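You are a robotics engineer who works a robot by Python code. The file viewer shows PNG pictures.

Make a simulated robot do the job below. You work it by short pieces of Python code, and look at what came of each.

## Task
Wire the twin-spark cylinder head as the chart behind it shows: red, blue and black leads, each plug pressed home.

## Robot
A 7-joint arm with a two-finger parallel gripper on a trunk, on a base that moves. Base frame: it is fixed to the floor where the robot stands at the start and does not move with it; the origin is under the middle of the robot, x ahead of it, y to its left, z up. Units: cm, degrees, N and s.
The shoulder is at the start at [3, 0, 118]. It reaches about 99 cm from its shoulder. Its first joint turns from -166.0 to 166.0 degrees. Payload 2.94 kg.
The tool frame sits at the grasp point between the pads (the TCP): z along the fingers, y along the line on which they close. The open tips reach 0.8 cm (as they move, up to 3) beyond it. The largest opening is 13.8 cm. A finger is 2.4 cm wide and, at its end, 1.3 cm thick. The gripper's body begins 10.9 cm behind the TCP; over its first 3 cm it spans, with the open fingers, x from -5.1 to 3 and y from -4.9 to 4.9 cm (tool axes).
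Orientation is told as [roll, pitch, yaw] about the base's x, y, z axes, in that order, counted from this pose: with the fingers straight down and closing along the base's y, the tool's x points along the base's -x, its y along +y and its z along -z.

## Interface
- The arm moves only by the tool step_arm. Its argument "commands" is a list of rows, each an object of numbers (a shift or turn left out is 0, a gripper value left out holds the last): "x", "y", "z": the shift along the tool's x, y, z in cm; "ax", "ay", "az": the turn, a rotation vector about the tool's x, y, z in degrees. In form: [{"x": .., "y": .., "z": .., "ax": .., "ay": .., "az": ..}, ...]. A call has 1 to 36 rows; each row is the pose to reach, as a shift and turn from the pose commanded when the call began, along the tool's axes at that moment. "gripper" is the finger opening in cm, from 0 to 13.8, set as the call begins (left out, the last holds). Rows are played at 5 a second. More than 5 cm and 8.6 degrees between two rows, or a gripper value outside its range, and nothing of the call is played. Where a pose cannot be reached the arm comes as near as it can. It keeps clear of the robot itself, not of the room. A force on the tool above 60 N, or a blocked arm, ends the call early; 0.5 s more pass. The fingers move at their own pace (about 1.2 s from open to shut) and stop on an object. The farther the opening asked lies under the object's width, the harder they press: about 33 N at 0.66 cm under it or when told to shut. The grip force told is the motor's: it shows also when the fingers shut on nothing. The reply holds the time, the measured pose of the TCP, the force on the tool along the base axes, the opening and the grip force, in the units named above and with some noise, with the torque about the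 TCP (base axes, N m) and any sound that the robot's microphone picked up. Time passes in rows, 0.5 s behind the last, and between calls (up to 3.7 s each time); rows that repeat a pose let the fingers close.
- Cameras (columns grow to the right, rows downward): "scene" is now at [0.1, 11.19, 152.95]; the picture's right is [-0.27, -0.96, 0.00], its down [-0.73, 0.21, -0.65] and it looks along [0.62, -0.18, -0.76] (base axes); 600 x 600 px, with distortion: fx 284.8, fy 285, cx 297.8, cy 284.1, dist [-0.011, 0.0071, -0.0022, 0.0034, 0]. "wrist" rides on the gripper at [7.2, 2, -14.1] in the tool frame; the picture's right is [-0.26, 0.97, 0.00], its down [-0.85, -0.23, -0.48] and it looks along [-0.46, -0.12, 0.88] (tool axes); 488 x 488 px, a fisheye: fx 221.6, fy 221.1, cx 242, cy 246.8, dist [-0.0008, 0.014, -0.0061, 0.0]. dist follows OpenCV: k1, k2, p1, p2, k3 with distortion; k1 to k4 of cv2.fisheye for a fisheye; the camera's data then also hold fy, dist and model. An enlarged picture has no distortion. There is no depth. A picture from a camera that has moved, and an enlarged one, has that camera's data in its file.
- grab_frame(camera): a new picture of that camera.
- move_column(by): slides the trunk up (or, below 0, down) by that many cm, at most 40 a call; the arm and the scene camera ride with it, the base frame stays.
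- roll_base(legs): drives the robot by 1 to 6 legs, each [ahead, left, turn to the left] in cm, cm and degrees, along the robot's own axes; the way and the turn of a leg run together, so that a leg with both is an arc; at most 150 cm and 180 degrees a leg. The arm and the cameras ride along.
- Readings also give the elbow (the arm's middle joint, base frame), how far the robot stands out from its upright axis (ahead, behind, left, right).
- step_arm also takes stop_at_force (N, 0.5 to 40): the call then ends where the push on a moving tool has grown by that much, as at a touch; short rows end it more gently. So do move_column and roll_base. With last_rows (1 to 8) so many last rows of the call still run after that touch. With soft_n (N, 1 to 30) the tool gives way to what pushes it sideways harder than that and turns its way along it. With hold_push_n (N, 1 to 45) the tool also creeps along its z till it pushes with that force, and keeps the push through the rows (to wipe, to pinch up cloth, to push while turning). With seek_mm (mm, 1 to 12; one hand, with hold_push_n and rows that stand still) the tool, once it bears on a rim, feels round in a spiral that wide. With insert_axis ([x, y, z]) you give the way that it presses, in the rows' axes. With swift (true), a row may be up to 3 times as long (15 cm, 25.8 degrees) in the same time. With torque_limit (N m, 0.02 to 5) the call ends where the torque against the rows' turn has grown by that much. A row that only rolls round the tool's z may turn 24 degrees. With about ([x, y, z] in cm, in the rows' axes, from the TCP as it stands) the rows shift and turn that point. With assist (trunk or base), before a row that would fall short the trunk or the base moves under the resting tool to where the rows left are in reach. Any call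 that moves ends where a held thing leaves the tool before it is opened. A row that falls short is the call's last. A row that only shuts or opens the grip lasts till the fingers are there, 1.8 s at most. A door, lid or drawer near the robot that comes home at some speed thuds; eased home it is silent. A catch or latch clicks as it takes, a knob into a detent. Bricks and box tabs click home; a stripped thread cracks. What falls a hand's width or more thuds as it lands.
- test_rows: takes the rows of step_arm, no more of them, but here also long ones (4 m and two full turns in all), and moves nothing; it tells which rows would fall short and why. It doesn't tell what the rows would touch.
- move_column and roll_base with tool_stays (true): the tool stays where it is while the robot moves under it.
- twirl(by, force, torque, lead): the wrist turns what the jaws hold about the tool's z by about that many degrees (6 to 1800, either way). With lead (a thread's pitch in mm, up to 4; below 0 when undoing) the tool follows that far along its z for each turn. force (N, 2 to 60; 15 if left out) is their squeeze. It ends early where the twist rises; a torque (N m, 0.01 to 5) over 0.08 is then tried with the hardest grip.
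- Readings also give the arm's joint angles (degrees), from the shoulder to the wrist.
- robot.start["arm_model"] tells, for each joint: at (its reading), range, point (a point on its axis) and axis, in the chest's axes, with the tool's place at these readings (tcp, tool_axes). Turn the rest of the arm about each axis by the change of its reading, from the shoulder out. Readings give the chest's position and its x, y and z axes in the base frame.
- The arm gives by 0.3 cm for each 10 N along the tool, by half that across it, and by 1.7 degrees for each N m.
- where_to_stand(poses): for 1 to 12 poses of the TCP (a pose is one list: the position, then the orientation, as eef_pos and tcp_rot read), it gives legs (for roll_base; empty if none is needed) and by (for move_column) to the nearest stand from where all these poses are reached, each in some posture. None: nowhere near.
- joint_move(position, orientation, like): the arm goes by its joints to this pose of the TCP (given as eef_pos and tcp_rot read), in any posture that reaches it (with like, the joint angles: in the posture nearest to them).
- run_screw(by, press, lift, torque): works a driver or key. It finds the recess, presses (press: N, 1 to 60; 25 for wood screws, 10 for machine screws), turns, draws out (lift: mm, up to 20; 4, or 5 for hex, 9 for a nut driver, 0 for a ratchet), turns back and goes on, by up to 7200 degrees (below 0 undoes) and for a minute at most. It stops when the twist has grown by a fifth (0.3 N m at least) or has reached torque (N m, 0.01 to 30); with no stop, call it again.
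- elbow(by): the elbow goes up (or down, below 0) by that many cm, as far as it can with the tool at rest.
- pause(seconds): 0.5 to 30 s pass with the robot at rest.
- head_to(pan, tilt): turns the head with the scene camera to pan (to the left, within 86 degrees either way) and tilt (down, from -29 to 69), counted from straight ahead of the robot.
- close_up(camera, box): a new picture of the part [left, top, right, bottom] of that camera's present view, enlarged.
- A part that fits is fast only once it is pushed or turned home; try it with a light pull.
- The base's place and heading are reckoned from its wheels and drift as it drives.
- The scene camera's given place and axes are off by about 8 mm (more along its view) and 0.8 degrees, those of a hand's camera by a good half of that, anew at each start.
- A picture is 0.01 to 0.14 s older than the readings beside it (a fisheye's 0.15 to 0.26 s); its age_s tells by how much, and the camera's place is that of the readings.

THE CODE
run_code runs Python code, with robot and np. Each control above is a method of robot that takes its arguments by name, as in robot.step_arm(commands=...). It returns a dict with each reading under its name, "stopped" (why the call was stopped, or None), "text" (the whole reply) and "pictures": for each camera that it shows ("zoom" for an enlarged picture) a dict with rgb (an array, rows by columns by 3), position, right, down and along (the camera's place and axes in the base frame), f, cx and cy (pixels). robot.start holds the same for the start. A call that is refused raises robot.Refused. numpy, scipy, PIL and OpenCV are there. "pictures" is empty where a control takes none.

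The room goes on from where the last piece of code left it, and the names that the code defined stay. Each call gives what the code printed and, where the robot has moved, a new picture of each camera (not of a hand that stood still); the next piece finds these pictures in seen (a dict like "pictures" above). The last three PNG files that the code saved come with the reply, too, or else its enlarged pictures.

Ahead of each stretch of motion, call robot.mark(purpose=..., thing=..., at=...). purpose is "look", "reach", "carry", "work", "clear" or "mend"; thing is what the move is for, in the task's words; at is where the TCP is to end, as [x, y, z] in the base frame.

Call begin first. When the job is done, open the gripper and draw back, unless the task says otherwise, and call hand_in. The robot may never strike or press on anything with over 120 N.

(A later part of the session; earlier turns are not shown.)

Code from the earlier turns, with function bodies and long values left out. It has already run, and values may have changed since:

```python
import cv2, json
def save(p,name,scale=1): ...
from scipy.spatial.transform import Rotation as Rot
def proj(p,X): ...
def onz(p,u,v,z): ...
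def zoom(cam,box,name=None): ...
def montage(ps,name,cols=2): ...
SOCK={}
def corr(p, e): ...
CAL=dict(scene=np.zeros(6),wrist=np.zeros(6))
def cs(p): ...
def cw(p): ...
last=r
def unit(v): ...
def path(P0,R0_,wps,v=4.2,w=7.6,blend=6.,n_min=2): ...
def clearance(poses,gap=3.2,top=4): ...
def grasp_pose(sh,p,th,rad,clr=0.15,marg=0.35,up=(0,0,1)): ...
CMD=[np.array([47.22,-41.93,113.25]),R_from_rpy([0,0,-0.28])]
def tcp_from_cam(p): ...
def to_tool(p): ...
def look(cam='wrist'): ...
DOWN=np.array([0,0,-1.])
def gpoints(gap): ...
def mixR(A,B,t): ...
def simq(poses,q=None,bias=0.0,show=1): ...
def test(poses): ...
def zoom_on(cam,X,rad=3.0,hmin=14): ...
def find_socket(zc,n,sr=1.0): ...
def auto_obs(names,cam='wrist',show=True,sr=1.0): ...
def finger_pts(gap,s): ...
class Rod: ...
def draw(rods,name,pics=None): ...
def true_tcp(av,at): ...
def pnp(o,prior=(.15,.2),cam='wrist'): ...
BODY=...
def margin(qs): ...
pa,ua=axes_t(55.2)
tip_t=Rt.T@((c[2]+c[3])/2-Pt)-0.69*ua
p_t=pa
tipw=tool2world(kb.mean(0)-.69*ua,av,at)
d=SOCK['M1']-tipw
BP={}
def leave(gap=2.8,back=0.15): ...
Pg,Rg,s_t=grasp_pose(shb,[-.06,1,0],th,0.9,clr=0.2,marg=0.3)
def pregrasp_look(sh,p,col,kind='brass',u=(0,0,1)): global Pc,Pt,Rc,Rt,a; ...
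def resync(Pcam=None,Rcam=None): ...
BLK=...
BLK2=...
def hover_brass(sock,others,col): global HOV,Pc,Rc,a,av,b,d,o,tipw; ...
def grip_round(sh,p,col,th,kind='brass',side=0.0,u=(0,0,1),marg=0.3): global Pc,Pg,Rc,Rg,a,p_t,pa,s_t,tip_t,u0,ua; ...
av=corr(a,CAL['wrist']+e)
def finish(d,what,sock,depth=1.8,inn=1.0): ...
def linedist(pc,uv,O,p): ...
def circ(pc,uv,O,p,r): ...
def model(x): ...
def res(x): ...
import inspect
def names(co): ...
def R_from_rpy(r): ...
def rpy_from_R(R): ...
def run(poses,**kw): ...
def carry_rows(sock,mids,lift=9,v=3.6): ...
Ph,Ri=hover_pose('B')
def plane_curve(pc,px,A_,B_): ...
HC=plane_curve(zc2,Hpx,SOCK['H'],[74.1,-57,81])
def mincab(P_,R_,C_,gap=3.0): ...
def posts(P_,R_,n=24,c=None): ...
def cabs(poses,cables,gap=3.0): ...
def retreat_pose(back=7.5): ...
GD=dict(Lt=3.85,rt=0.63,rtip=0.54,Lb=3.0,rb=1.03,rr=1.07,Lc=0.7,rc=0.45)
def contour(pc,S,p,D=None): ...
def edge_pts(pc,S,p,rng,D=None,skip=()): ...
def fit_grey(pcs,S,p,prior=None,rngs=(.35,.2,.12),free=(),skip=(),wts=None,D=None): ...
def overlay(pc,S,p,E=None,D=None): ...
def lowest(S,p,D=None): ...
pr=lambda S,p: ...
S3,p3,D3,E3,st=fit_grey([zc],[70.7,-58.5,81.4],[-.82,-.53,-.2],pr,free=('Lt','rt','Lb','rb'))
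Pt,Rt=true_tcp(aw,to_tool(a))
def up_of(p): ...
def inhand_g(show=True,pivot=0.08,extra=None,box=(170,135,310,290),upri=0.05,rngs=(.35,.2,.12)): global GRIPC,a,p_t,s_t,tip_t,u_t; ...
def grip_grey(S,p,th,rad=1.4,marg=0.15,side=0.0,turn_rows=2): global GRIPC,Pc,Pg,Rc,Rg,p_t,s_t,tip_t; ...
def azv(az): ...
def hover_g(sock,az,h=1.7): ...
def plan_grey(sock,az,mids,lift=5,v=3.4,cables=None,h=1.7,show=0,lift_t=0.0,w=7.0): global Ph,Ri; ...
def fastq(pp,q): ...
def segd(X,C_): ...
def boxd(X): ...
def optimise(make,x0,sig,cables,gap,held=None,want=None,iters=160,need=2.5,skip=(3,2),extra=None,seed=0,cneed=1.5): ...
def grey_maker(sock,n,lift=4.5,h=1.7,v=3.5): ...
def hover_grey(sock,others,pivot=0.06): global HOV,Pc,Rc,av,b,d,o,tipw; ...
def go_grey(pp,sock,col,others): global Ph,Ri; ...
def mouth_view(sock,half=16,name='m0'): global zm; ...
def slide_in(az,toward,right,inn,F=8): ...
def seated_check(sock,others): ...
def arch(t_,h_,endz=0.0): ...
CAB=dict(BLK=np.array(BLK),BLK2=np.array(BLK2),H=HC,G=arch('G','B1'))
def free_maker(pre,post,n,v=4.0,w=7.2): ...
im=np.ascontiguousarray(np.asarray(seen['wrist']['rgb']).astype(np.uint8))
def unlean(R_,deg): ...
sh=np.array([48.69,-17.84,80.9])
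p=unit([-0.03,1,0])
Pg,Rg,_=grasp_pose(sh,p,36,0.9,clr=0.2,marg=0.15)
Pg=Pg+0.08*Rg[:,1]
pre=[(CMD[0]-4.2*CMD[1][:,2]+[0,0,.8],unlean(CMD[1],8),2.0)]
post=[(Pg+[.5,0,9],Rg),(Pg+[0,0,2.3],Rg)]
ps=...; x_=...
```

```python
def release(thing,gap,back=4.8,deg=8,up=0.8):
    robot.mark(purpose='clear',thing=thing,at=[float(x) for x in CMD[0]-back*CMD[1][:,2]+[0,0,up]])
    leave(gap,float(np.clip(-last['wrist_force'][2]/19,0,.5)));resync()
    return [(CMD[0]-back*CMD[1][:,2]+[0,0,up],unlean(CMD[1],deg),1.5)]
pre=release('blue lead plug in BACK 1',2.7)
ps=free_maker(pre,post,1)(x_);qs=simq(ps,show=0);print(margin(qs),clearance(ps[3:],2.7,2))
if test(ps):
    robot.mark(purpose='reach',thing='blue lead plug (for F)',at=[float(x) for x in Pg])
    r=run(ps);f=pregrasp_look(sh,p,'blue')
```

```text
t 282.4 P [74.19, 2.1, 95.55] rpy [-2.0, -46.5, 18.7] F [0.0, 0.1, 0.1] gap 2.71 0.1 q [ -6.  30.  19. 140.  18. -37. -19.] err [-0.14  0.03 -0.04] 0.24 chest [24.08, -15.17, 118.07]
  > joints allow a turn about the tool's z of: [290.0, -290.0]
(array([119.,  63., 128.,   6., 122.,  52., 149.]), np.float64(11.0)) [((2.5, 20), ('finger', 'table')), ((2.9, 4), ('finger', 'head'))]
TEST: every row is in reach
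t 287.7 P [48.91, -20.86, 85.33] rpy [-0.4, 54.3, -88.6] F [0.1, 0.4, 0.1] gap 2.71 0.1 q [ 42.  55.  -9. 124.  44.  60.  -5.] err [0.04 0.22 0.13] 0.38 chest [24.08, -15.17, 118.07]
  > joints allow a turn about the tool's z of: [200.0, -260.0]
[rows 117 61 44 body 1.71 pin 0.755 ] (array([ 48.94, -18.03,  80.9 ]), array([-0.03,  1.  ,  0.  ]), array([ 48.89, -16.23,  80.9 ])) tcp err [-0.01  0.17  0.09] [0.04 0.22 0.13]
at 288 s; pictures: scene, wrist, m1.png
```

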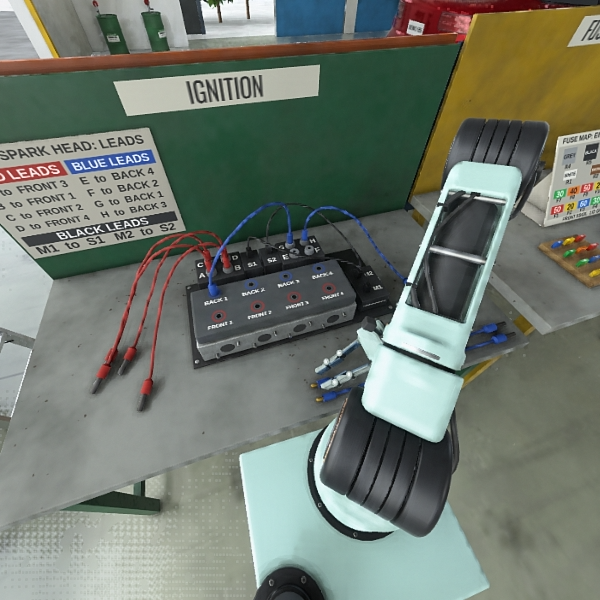

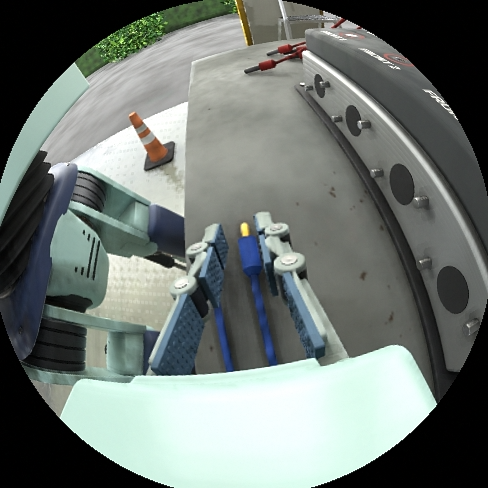

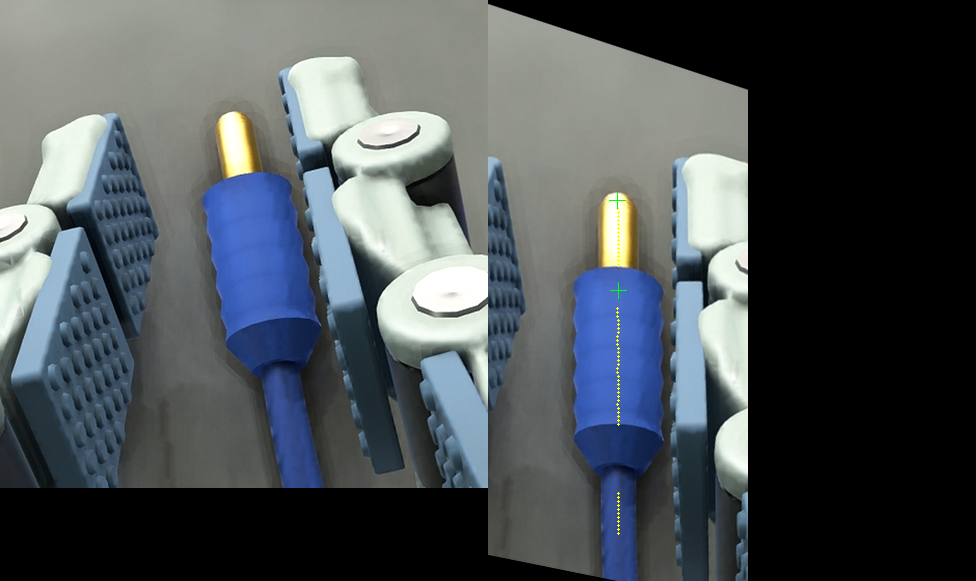

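```python
ok=grip_round(f[0],f[1],'blue',36,side=0.08,marg=0.08)
```

```text
t 290.0 P [49.2, -21.3, 82.71] rpy [-0.2, 54.1, -88.5] F [0.3, -0.1, 0.1] gap 2.71 0.0 q [ 43.  60.  -8. 121.  45.  59.  -6.] err [0.08 0.06 0.  ] 0.17 chest [24.08, -15.18, 118.06]
  > joints allow a turn about the tool's z of: [200.0, -260.0]
  > stopped in row 9: the force on the tool changed by as much as was asked; the commanded pose now lies on the row's line, as far along as the tool got
  STOPPED stopped in row 9: the force on the tool changed by as much as was asked; the commanded pose now lies on the row's line, as far along as the tool got
height over nominal touch 0.01
t 291.0 P [49.29, -21.32, 82.73] rpy [-0.3, 54.1, -88.5] F [0.0, 0.4, -1.0] gap 1.76 33.3 q [ 43.  60.  -8. 121.  45.  59.  -6.] err [ 0.17  0.04 -0.03] 0.2 chest [24.08, -15.17, 118.06]
  > joints allow a turn about the tool's z of: [200.0, -260.0]
[pin rows 42 width 0.753 cable rows 11 ] in hand: shoulder a 3.30 y 0.11 u -1.87 tip y 0.15 skew 1.1 lead 3.09
at 291 s; pictures: scene, wrist, m1.png
```

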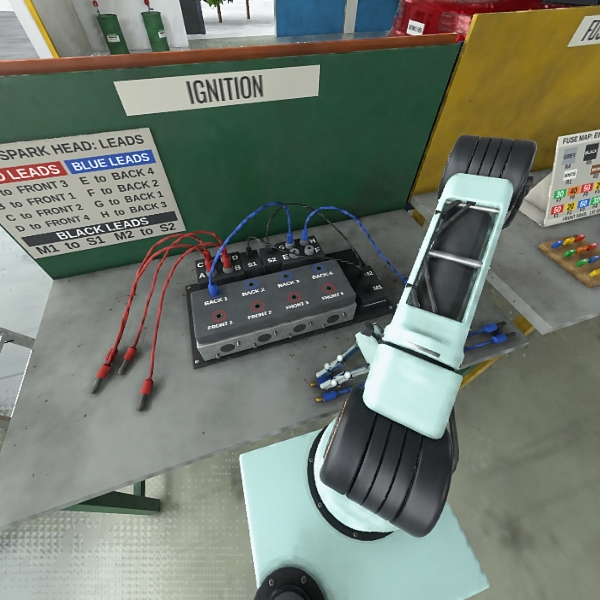

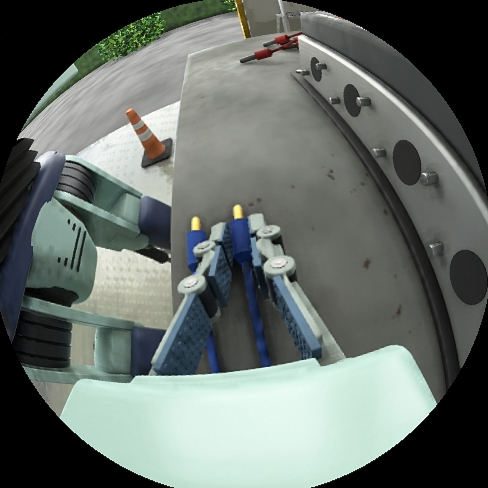

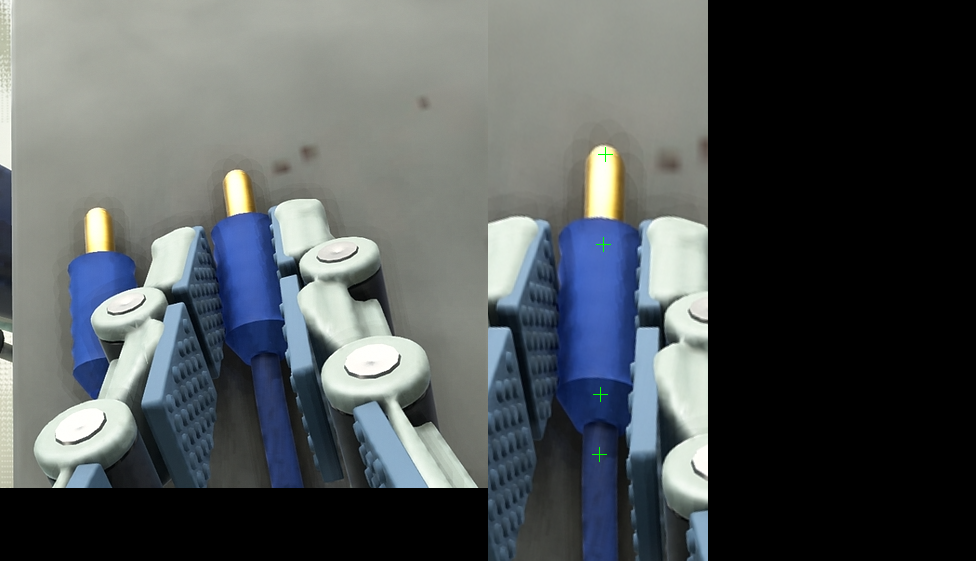

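```python
u_t=ua.copy();held=np.array([tip_t-p_t*k for k in range(6)])
CAB2={k:v for k,v in CAB.items()}
ps,x_=optimise(grey_maker('F',2,lift=6,h=2.0),[181.7,58,-23,100,.35,0,0,76,-26.5,104,.85,0,0],[0]+[2,2,1.5,.07,5,5]*2,CAB2,1.8,held,skip=(5,3),iters=120,cneed=2.0)
_=simq(ps,show=3);print(cabs(ps[3:]+[(ps[-1][0]-[0,0,3.8],ps[-1][1])],CAB,1.8))
rd=Rod([[49.0,-21.7,80.9],[49.5,-73,80.9]],Lg=13,mp=80)
rd.follow([(P_+R_@(s_t-3.6*p_t),-(R_@p_t)) for P_,R_ in ps+[(ps[-1][0]-[0,0,3.8],ps[-1][1])]],ds=1.5);print(rd.plug());draw([(rd.X,(0,0,255)),(HC,(0,100,255)),(np.array(BLK),(0,0,0)),(np.array(BLK2),(0,0,0))],'m0')
```

```text
cost 511 rows 25 margins [121.  59. 125.  22. 120.  52. 108.] max step 7.0 q2 min 16.0 end q [ 35.  27.  22. 119.  44.   1. -64.] box 2.5 cable 2.3
[181.7, 61.71, -25.34, 92.7, 0.37, 1.77, -10.55, 76.1, -26.01, 102.72, 0.76, 8.23, -6.68]
0 [ 49. -21.  83.] [ 43.  59.  -8. 121.  44.  59.  -6.] 0.0 elbow [ 51. -38. 134.]
3 [ 49. -21.  86.] [ 42.  54.  -9. 124.  43.  61.  -4.] 0.0 elbow [ 50. -37. 137.]
6 [ 53. -23.  91.] [ 40.  42.  -9. 125.  41.  61.  -7.] 0.0 elbow [ 47. -33. 143.]
9 [ 58. -27.  94.] [ 39.  33.  -6. 124.  40.  56. -16.] 0.0 elbow [ 44. -30. 146.]
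12 [ 63. -29.  98.] [ 38.  25.  -3. 122.  41.  50. -25.] 0.0 elbow [ 42. -27. 149.]
15 [ 70. -28. 103.] [ 34.  18.   1. 120.  41.  44. -32.] 0.0 elbow [ 39. -23. 151.]
18 [ 76. -28. 107.] [ 31.  16.   5. 118.  41.  33. -42.] 0.0 elbow [ 38. -22. 152.]
21 [ 81. -27. 104.] [ 28.  20.  11. 118.  42.  14. -55.] 0.0 elbow [ 41. -22. 151.]
24 [ 83. -27. 101.] [ 35.  27.  22. 119.  44.   1. -64.] 0.0 elbow [ 43. -25. 149.]
{'BLK': (3.8, 12), 'BLK2': (2.2, 19), 'H': (3.0, 19), 'G': (4.9, 20)}
(array([ 60.2, -57.2,  80.5]), array([-0.62, -0.76, -0.18]))
at 291 s; pictures: m0.png
```

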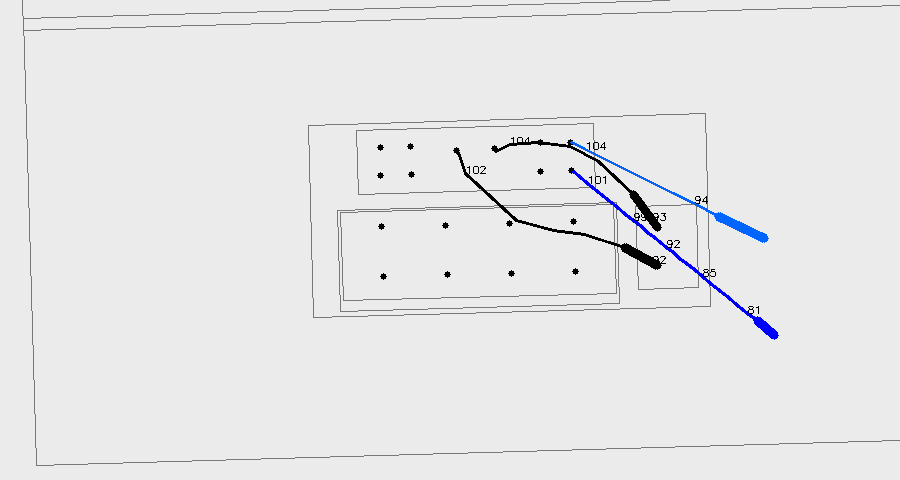

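```python
def go_brass(pp,sock,col,others):
    global Ph,Ri
    Ph,Ri=pp[-1]
    if not test(pp):return False
    robot.mark(purpose='carry',thing='%s lead plug to %s'%(col,sock),at=[float(x) for x in Ph-[0,0,3.8]])
    r=run(pp)
    if r['stopped']:return False
    hover_brass(sock,others,col);return True
ok=go_brass(ps,'F','blue',['E','B4'])
```

```text
TEST: every row is in reach
t 296.5 P [82.96, -26.75, 100.52] rpy [-1.4, -36.3, 2.2] F [-0.4, 0.6, -0.6] gap 1.76 32.4 q [ 35.  27.  23. 120.  42.   0. -62.] err [-0.01  0.16 -0.07] 0.45 chest [24.08, -15.16, 118.07]
  > joints allow a turn about the tool's z of: [350.0, -310.0]
F 115 [0.2  0.16]; E 115 [0.28 0.18]; B4 74 [0.2  0.09]; 
[pin rows 43 width 0.733 cable rows 27 ] in hand: shoulder a 3.32 y 0.11 u -1.87 tip y 0.16 skew 1.7 lead 3.09
view err [-0.12 -0.11 -0.06  0.02 -0.16  0.01] res 1.0
d [-0.   -0.08 -1.81] plug axis [ 0.    0.01 -1.  ] scene px of tip [182.71 226.4 ]
at 297 s; pictures: scene, wrist, obs.png, m1.png
```

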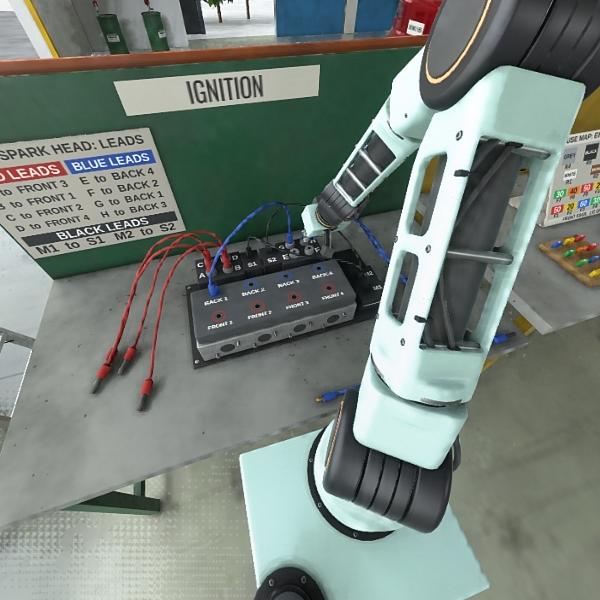

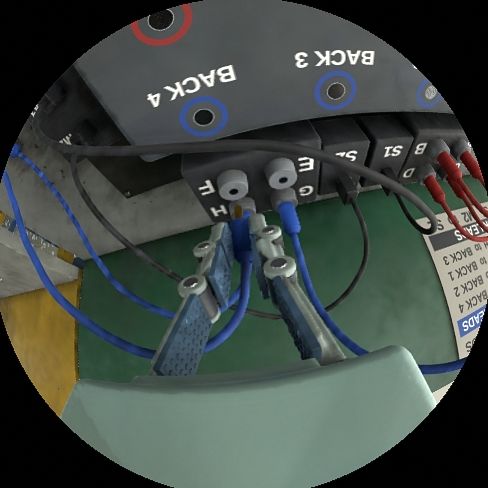

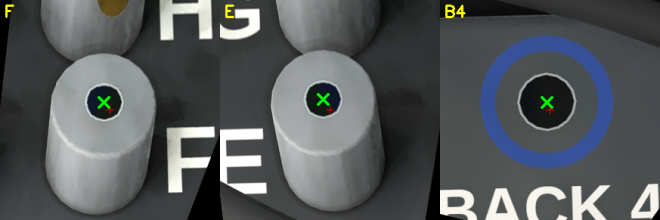

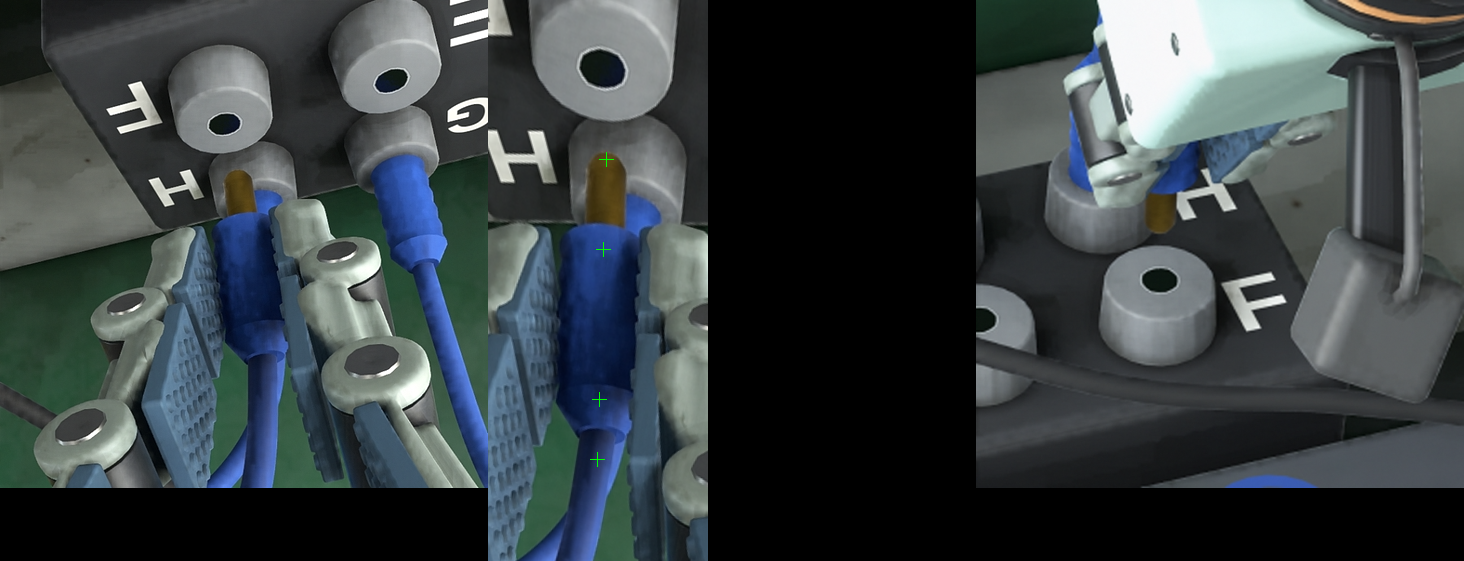

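```python
sn=finish(d,'blue lead plug into F','F');print(sn)
```

```text
t 299.0 P [83.17, -27.01, 97.86] rpy [-1.6, -36.7, 2.3] F [1.9, -0.1, 4.4] gap 1.76 33.0 q [ 40.  32.  29. 120.  40.  -5. -63.] err [ 0.2  -0.02  0.08] 0.8 chest [24.06, -15.18, 118.07]
  > joints allow a turn about the tool's z of: [320.0, -230.0]
in by 0.78
t 300.7 P [83.03, -27.0, 96.54] rpy [-1.7, -36.9, 2.6] F [-0.6, 1.7, 19.9] gap 1.76 33.1 q [ 42.  35.  31. 120.  38.  -8. -62.] err [ 0.06 -0.01  0.8 ] 0.94 chest [23.89, -15.21, 118.16]
  > joints allow a turn about the tool's z of: [320.0, -290.0]
  > heard: snap
in by 2.1 of 1.8
t 301.6 P [83.08, -27.01, 96.57] rpy [-1.5, -36.0, 2.5] F [3.1, -1.0, -3.4] gap 1.76 33.1 q [ 41.  34.  29. 120.  38.  -6. -62.] err [ 0.11 -0.02 -0.4 ] 0.11 chest [24.14, -15.24, 118.19]
  > mean force: [2.58, -0.78, -3.59]
  > joints allow a turn about the tool's z of: [320.0, -240.0]
pull -3.59 rose 0.03
True
at 302 s; pictures: scene, wrist, m0.png
```

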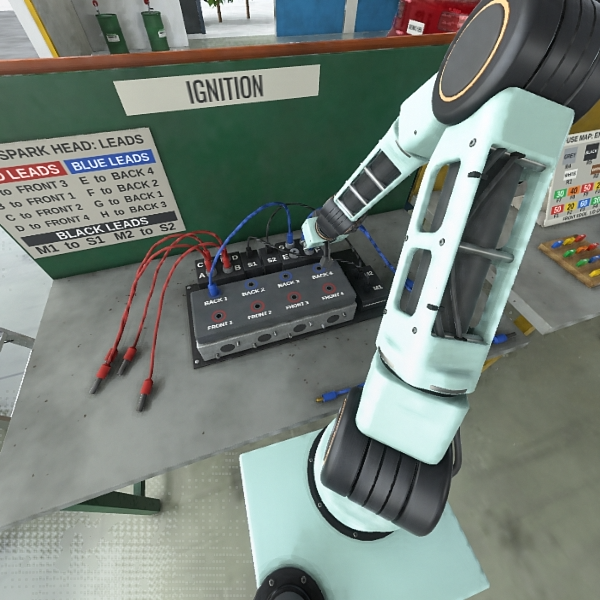

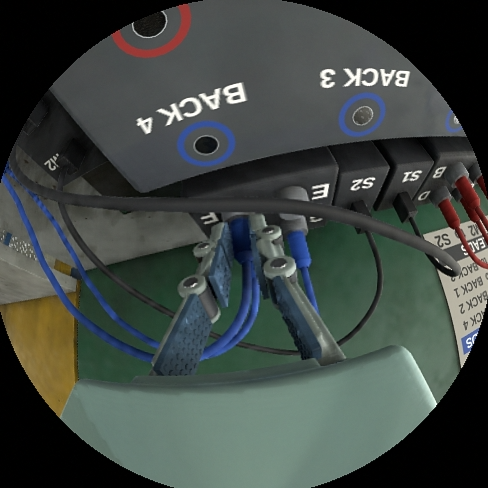

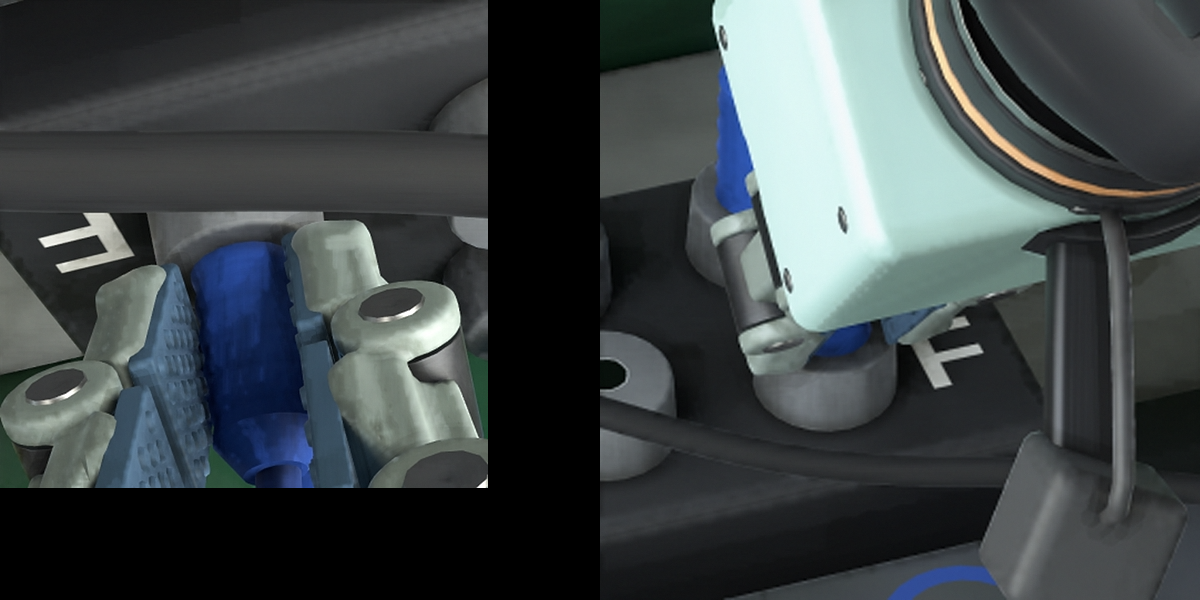

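```python
FC=np.r_[[SOCK['F']+[0,0,3.6]],rd.X[1::2]]
wv=look();im=np.ascontiguousarray(np.asarray(wv['rgb']).astype(np.uint8));wc=cw(wv)
for C_,c_ in((FC,(0,255,0)),(HC,(255,255,0)),(BLK,(255,0,0)),(BLK2,(255,0,255)),(CAB['G'],(0,255,255))):
    for X in np.array(C_):cv2.circle(im,tuple(int(x) for x in proj(wc,X)),2,c_,-1)
montage([cv2.resize(im,(976,976))],'m0',1)
zz=zoom('wrist',[0,130,80,230]);save(zz,'z.png');print(FC.round(1))
```

```text
[[ 84.8 -26.8  97.1]
 [ 83.9 -28.  100.7]
 [ 81.6 -30.8 102.3]
 [ 79.1 -33.9 101.6]
 [ 77.  -36.5  99.6]
 [ 75.2 -38.7  96.8]
 [ 73.5 -40.7  93.7]
 [ 71.9 -42.7  90.6]
 [ 70.2 -44.8  87.7]
 [ 68.3 -47.2  85.2]
 [ 66.1 -49.9  83.1]
 [ 63.7 -52.8  81.7]
 [ 61.3 -55.8  80.8]
 [ 59.  -58.6  80.2]]
at 302 s; pictures: m0.png, z.png
```

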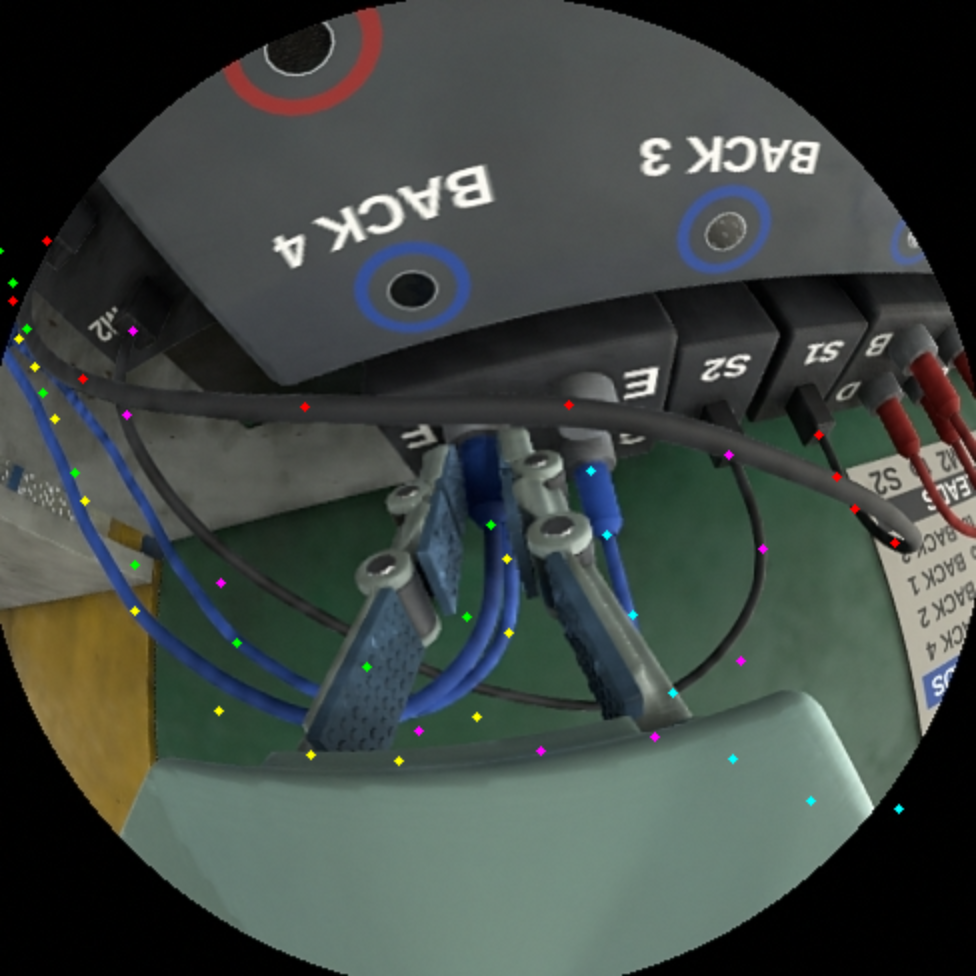

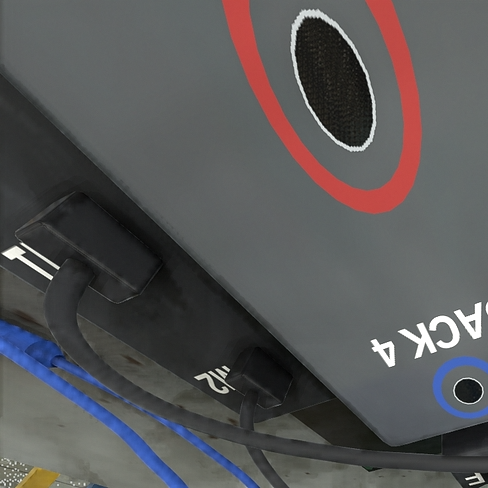

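```python
def trail(t_,end):
    A_=SOCK[t_];e_=np.array(end,float);dv=(e_-A_)*[1,1,0]
    return np.array([A_*[1,1,0]+dv*s_+[0,0,z_] for s_,z_ in((0,93.5),(0,97.2),(.02,100.8),(.075,104.2),(.18,105.6),(.28,105.2),(.39,103.3),(.52,99.5),(.64,94.5),(.76,89.5),(.88,85),(1,82.3))])
CAB['F']=trail('F',[65,-54,0]);CAB['F2']=FC
pre=release('blue lead plug in F',2.9,back=6,deg=5,up=1.2)
shF=np.array([62,-56,81.4]);pF=unit([-.66,-.72,-.21]);Pg,Rg,_=grasp_pose(shF,pF,45,1.4,0,0.15)
post=[(Pg+[-2.5,1,11],Rg)]
ps,x_=optimise(free_maker(pre,post,2),[72,-28,106,.25,0,0,64,-40,102,.7,0,0],[2,2,1.5,.08,6,6]*2,CAB,2.9,skip=(3,0),iters=110,cneed=2.0)
print(cabs(ps[2:],CAB,2.9))
if test(ps):
    robot.mark(purpose='reach',thing='blue lead from F, grey plug',at=[float(x) for x in Pg])
    r=run(ps);wv=look();Pc,Rc=tcp_from_cam(wv);a=zoom_on('wrist',[64,-56,81],10);save(a,'a.png')
```

```text
t 302.3 P [82.95, -26.94, 96.65] rpy [-1.5, -36.1, 2.2] F [-0.4, 0.5, 0.8] gap 2.92 0.1 q [ 41.  34.  29. 120.  38.  -6. -62.] err [-0.02  0.05 -0.14] 0.4 chest [24.14, -15.29, 118.15]
  > joints allow a turn about the tool's z of: [320.0, -240.0]
cost 453 rows 16 margins [126.  74. 121.  26. 121.  67. 110.] max step 12.0 q2 min 14.0 end q [ 16.  44. -20.  98. -25.  48. -61.] box 7.4 cable 2.1
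[70.28, -26.49, 106.27, 0.25, 15.56, 0.19, 63.0, -41.3, 101.72, 0.68, 2.29, -1.35]
{'BLK': (2.3, 1), 'BLK2': (5.4, 0), 'H': (7.0, 0), 'G': (8.8, 0), 'F': (2.3, 0), 'F2': (2.0, 0)}
TEST: every row is in reach
t 306.0 P [61.34, -52.92, 94.75] rpy [0.3, 33.1, 47.4] F [-0.4, -0.6, 0.0] gap 2.92 0.0 q [ 17.  44. -18.  98. -26.  50. -60.] err [0.02 0.09 0.2 ] 0.43 chest [24.12, -15.29, 118.15]
  > joints allow a turn about the tool's z of: [300.0, -130.0]
at 306 s; pictures: scene, wrist, a.png
```

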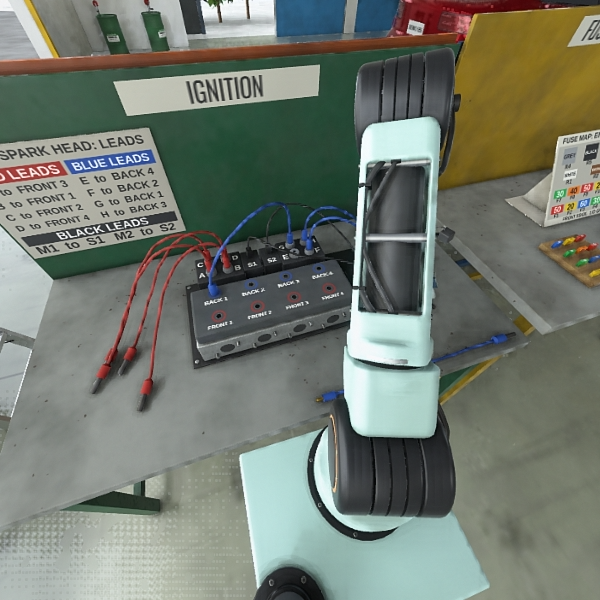

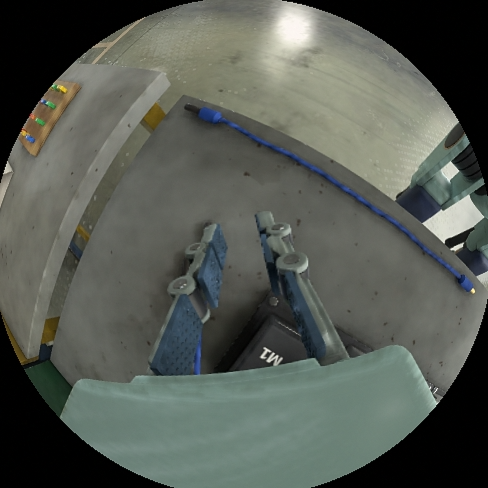

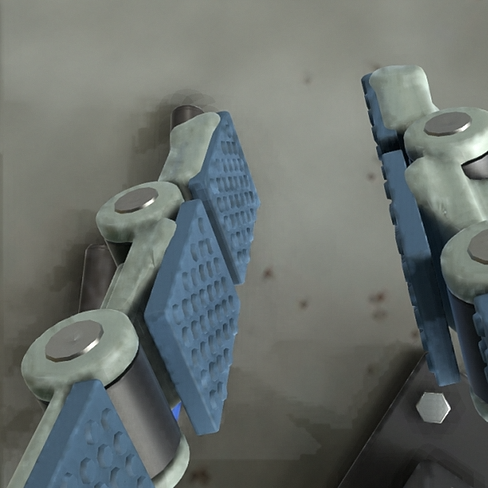

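```python
aw=cw(a);tF=onz(aw,186,113,80.65);tH=onz(aw,98,252,80.65);print('tips',tF,tH,'H before',S3+3.9*p3)
zz=zoom('wrist',[160,230,240,380]);save(zz,'z.png')
for z_ in(82,83,84):print(z_,onz(aw,176,410,z_),onz(cw(wv),198,345,z_+1),onz(cw(wv),197,372,z_+3))
look('scene');b=zoom('scene',[410,270,460,320]);save(b,'b.png')
```

```text
tips [ 61.59 -60.85  80.65] [ 67.81 -60.65  80.65] H before [ 67.48 -60.47  80.58]
82 [ 70.35 -54.59  82.  ] [ 75.81 -52.07  83.  ] [ 78.21 -49.95  85.  ]
83 [ 70.01 -54.44  83.  ] [ 75.26 -52.01  84.  ] [ 77.53 -49.97  86.  ]
84 [ 69.68 -54.29  84.  ] [ 74.71 -51.94  85.  ] [ 76.84 -49.98  87.  ]
at 306 s; pictures: z.png, b.png
```

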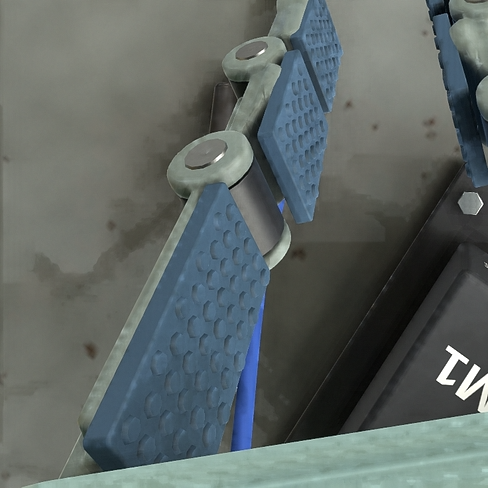

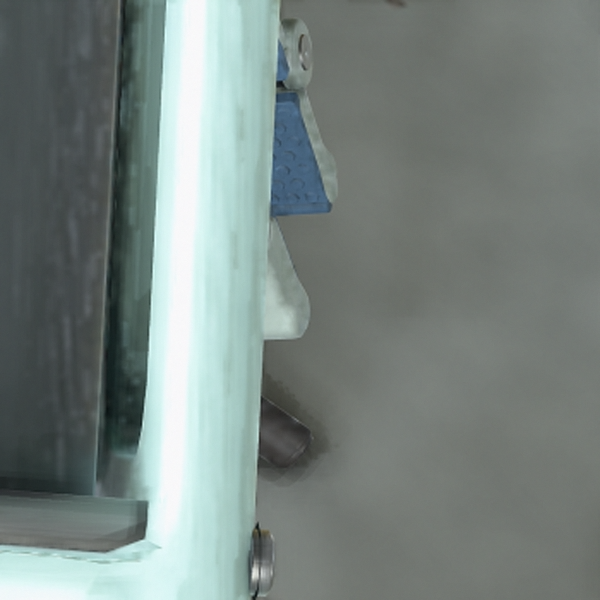

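```python
pF=unit([-0.81,-0.58,-0.17]);shF=tF-3.9*pF;print(shF)
Pg,Rg,_=grasp_pose(shF,pF,42,1.4,0,0.15);Pg=Pg+0.12*Rg[:,1]
ps=path(*CMD,[(Pg+[-.3,0,6.5],mixR(CMD[1],Rg,.8)),(Pg+[0,0,2.9],Rg)],v=3.5,w=7);qs=simq(ps,show=0);print(len(ps),margin(qs),clearance(ps,2.9,3),cabs(ps,dict(H=HC,BLK2=BLK2)))
def pregrasp_grey(S,p,extra=None):
    global a,aw,Pt,Rt,Pc,Rc
    Pc,Rc=tcp_from_cam(look());a=zoom_on('wrist',np.array(S)+0.2*np.array(p),5.2);aw=cw(a);Pt,Rt=true_tcp(aw,to_tool(a))
    S1,p1,_,E,st=fit_grey([aw],S,p,lambda S,p:[(lowest(S,p)-80)/.02],rngs=(.6,.35,.2,.12))
    print('plug',S1,p1,{k:v for k,v in st[0].items() if abs(v[1])>.015 or v[0]<4},'tcp err',Pt-CMD[0]);montage([overlay(aw,S1,p1,E[0])],'m1',1);return S1,p1
if test(ps):
    robot.mark(purpose='reach',thing='blue lead from F, grey plug',at=[float(x) for x in Pg])
    r=run(ps,);S1,p1=pregrasp_grey(shF,pF)
```

```text
[ 64.71 -58.61  81.31]
5 (array([143.,  50., 129.,  53., 139.,  50., 113.]), np.float64(11.0)) [((3.1, 4), ('finger', 'table')), ((5.8, 4), ('body', 'module')), ((5.9, 4), ('finger', 'module'))] {'H': (2.2, 4), 'BLK2': (6.9, 4)}
TEST: every row is in reach
t 307.4 P [66.93, -56.73, 86.19] rpy [0.4, 38.3, 36.0] F [0.6, -0.9, -0.1] gap 2.92 0.1 q [ 21.  68. -17.  66. -20.  65. -54.] err [-0.04  0.12  0.01] 0.35 chest [24.13, -15.28, 118.15]
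  > joints allow a turn about the tool's z of: [260.0, -130.0]
plug [ 64.56 -58.5   81.46] [-0.77 -0.6  -0.22] {'cone': (5, 0.02)} tcp err [-0.11  0.05 -0.05]
at 307 s; pictures: scene, wrist, m1.png
```

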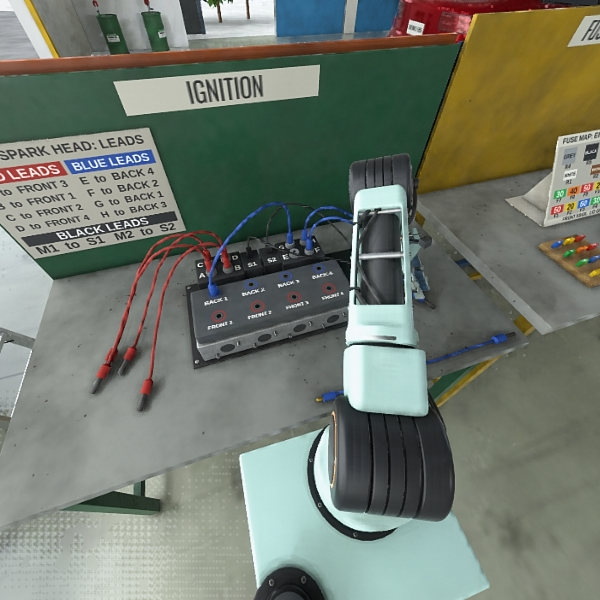

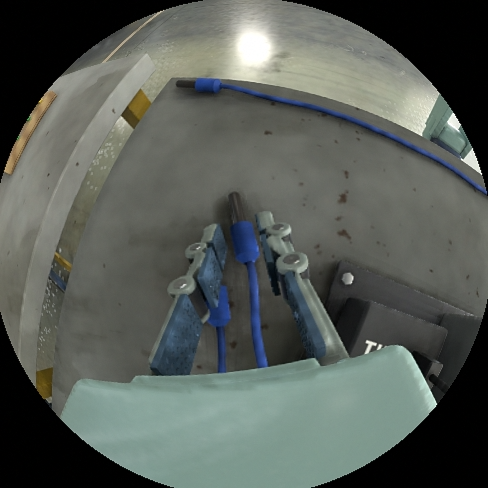

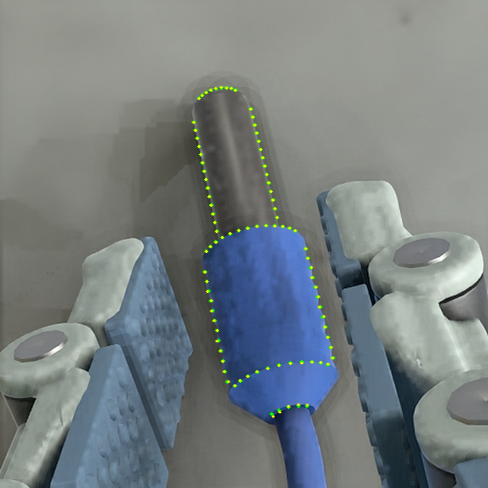

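```python
ok=grip_grey(S1,p1,40,rad=1.45,marg=0.15,side=0.1)
```

```text
t 309.2 P [66.87, -56.74, 83.63] rpy [-0.1, 37.7, 37.5] F [0.0, -1.0, -0.6] gap 2.92 0.1 q [ 21.  70. -17.  68. -21.  61. -54.] err [0.04 0.01 0.09] 0.48 chest [24.15, -15.29, 118.15]
  > joints allow a turn about the tool's z of: [260.0, -130.0]
t 310.1 P [66.87, -56.79, 83.64] rpy [-0.1, 37.7, 37.5] F [-0.2, 0.5, 0.4] gap 2.2 32.9 q [ 21.  70. -17.  68. -21.  61. -54.] err [ 0.04 -0.04  0.1 ] 0.48 chest [24.14, -15.3, 118.15]
  > mean force: [0.45, 0.04, 0.2]
  > joints allow a turn about the tool's z of: [260.0, -130.0]
in hand: theta 39.3 skew 0.2 shoulder a 3.13 u -1.38 y 0.12 lead 3.04 tip [3.38 0.13 6.31] {}
tip in the room [ 61.56 -60.69  80.63] lowest 80.02 axis [-0.77 -0.59 -0.23]
at 310 s; pictures: scene, wrist, m1.png
```

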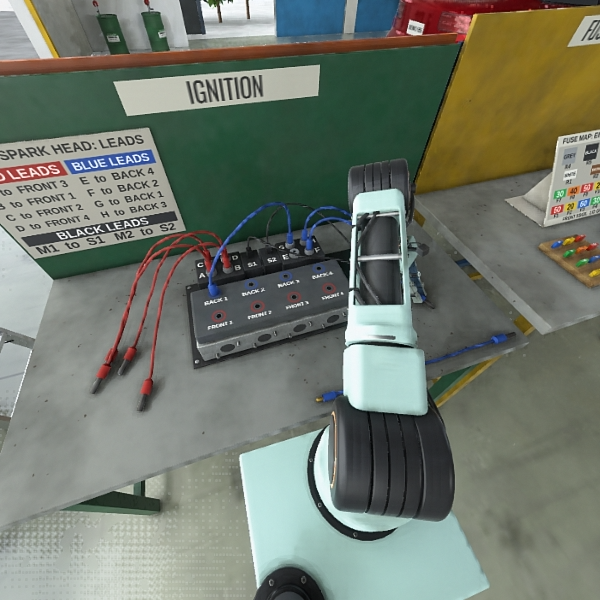

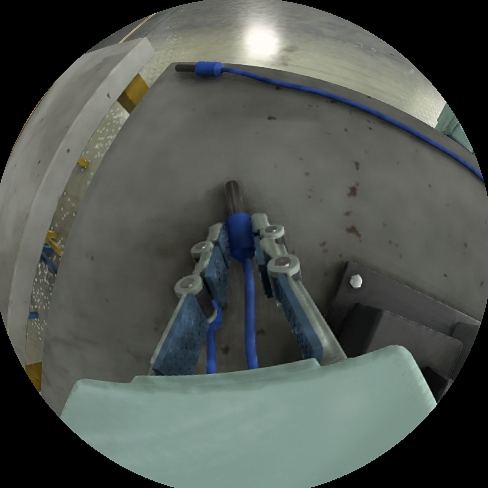

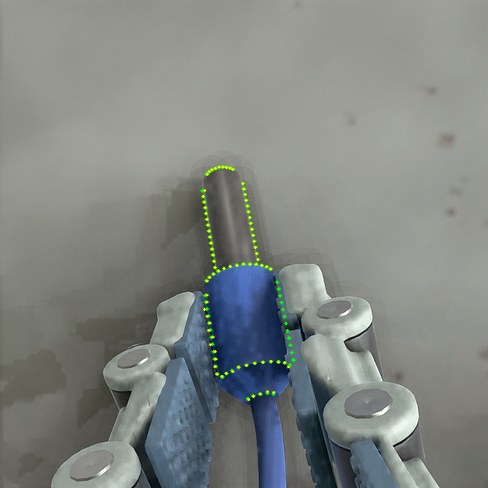

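```python
def plan_to(sock,x0,sig,cables,gap,n=2,lift=4.5,h=1.7,depth=3.9,iters=130,cneed=1.8,seed=0,need=2.5,extra=None):
    mk=grey_maker(sock,n,lift=lift,h=h);held_=np.array([tip_t-p_t*k for k in range(7)])
    def mk2(x):
        pp=mk(x);return pp+[(pp[-1][0]-[0,0,z_],pp[-1][1]) for z_ in((h+depth)/2,h+depth)]
    G_=np.r_[finger_pts(gap,1)[::7],finger_pts(gap,-1)[::7],BODY[::3],gpoints(gap)['cam']]
    def ex(pp):
        return sum(40*max(1.0-min(segd(G_@R_.T+P_,C_) for C_ in cables.values()),0) for P_,R_ in pp[-4:])+(extra(pp) if extra else 0)
    pp,x=optimise(mk2,x0,sig,cables,gap,held_,skip=(4,4),iters=iters,cneed=cneed,extra=ex,seed=seed,need=need)
    print(cabs(pp[3:],cables,gap),'end clearance',clearance(pp[-1:],gap,3));return pp[:-2],x
del CAB['F'],CAB['F2']
ps,x_=plan_to('B2',[190,61,-48,95,.25,0,0,68,-24,96,.62,0,5],[6]+[2,3,1.5,.07,6,6]*2,CAB,2.2)
_=simq(ps,show=3)
```

```text
cost 671 rows 25 margins [143.  49. 130.   8. 143.  53. 117.] max step 9.0 q2 min 9.0 end q [-10.  25.  -0. 139.   1. -23.  -0.] box 4.1 cable 1.8
[189.14, 58.78, -44.16, 94.69, 0.26, -4.28, -4.1, 67.78, -28.1, 97.43, 0.52, -11.33, -6.92]
{'BLK': (2.1, 14), 'BLK2': (7.1, 0), 'H': (2.5, 0), 'G': (5.1, 18)} end clearance [((0.1, 0), ('finger', 'head')), ((3.6, 0), ('finger', 'block')), ((4.5, 0), ('finger', 'coilL'))]
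0 [ 67. -57.  84.] [ 21.  69. -17.  68. -21.  60. -54.] 0.0 elbow [ 59. -29. 128.]
3 [ 67. -57.  87.] [ 21.  66. -17.  70. -21.  62. -55.] 0.0 elbow [ 59. -28. 130.]
6 [ 65. -50.  93.] [ 16.  47. -17.  93. -19.  52. -49.] 0.0 elbow [ 54. -24. 140.]
9 [ 64. -42.  99.] [ 10.  28. -17. 112. -17.  44. -42.] 0.0 elbow [ 47. -20. 148.]
12 [ 67. -32. 102.] [  0.  18. -16. 121. -17.  38. -28.] 0.0 elbow [ 41. -16. 151.]
15 [ 70. -23. 104.] [ -9.  12. -14. 126. -17.  29. -12.] 0.0 elbow [ 38. -14. 153.]
18 [ 73. -14. 104.] [-12.   9.  -8. 133.  -6.   9.  -5.] 0.0 elbow [ 36. -14. 153.]
21 [ 75.  -7. 102.] [-11.  13.  -1. 138.   1. -11.  -1.] 0.0 elbow [ 38. -13. 152.]
22 [ 75.  -7. 101.] [-10.  15.  -1. 139.   1. -13.  -1.] 0.0 elbow [ 39. -13. 152.]
at 310 s; pictures: none, as the robot has not moved
```

```python
ok=go_grey(ps,'B2','blue',['F2','F1','F3','B3'])
```

```text
TEST: every row is in reach
t 315.1 P [74.75, -7.49, 101.04] rpy [-0.4, -39.1, 9.2] F [0.2, 0.2, -0.3] gap 2.2 32.6 q [-12.  15.  -2. 139.   2. -13.  -1.] err [-0.16 -0.03 -0.19] 0.32 chest [24.15, -15.3, 118.15]
  > joints allow a turn about the tool's z of: [290.0, -290.0]
B2 73 [-0.14 -0.02]; F2 90 [-0.08  0.02]; F1 93 [-0.1   0.04]; F3 88 [-0.08  0.02]; B3 84 [-0.1   0.06]; 
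in hand: theta 39.7 skew 0.1 shoulder a 3.13 u -1.40 y 0.12 lead 3.04 tip [3.41 0.12 6.31] {}
view err [-0.01  0.01  0.07 -0.11 -0.05  0.  ] res 1.2
d [ 0.18  0.03 -1.55] plug axis [-0.01 -0.   -1.  ] scene px of tip [183.51 237.6 ]
at 315 s; pictures: scene, wrist, obs.png, m1.png
```

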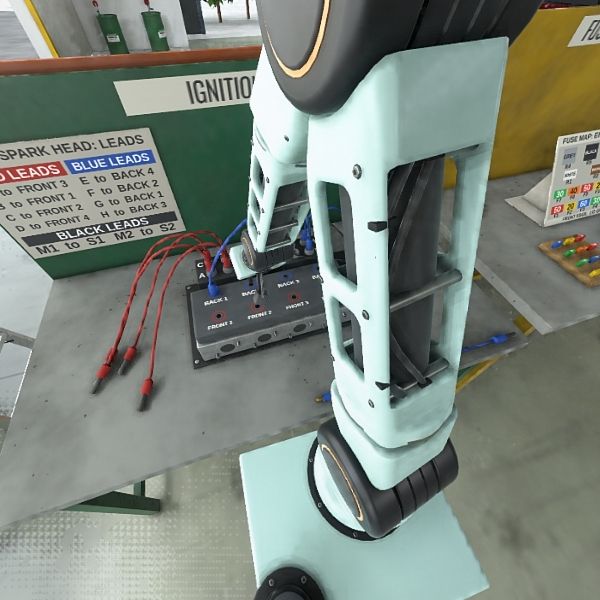

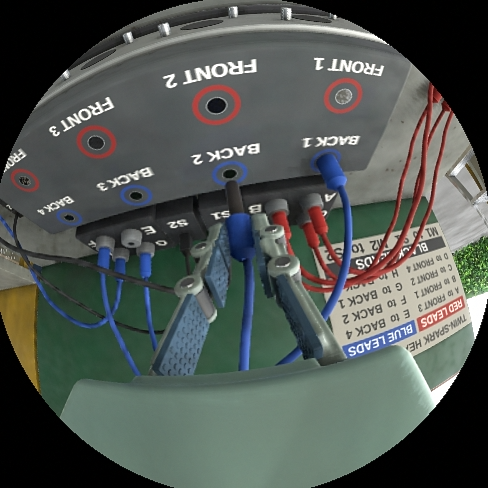

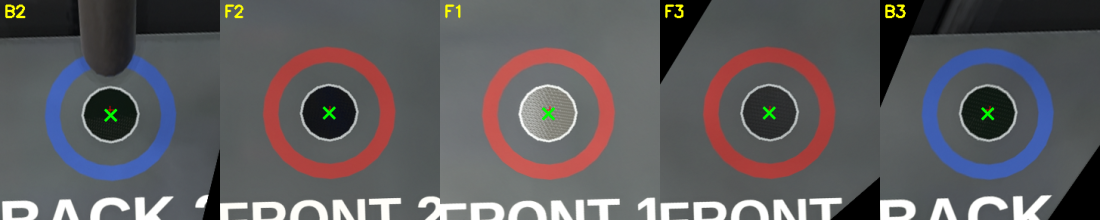

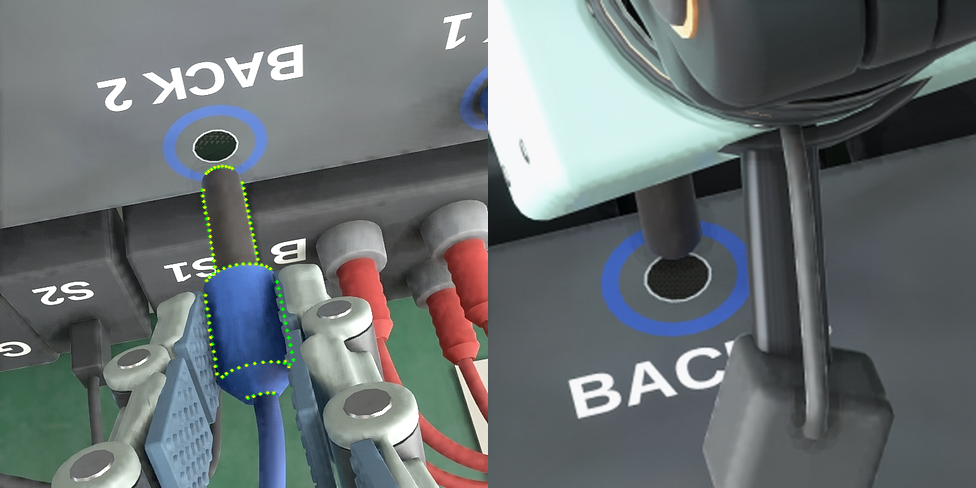

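```python
def scene_check(sock):
    bs=cs(b);X,sc,_=find_socket(bs,sock,0.8);off=X-SOCK[sock];bs['position']=bs['position']-off;print('scene offset',off.round(2),round(sc))
    pw=true_tcp(av,to_tool(a))[1]@p_t;Sw=tipw-GD['Lt']*pw;ry=unit(tipw-av['position'])
    def pri(S,p):
        e_=S+GD['Lt']*p-tipw;return list((p-pw)/.003)+list((e_-ry*(e_@ry))/.04)+[e_@ry/.6]
    S_,p_,_,E_,st=fit_grey([bs],Sw,pw,pri,skip=('body','sh','rear','cone'),rngs=(.3,.15));e_=S_+GD['Lt']*p_-tipw
    print('tip shift by scene',e_.round(2),'along ray',round(e_@ry,2),st);montage([overlay(bs,Sw,pw),overlay(bs,S_,p_,E_[0])],'m0');return e_
e_=scene_check('B2')
```

```text
scene offset [-0.   -0.01  0.  ] 69
tip shift by scene [-0.31  0.01  0.23] along ray -0.38 [{'tube+': (8, 0.0), 'tube-': (9, -0.0), 'tip': (9, 0.0)}]
at 315 s; pictures: m0.png
```

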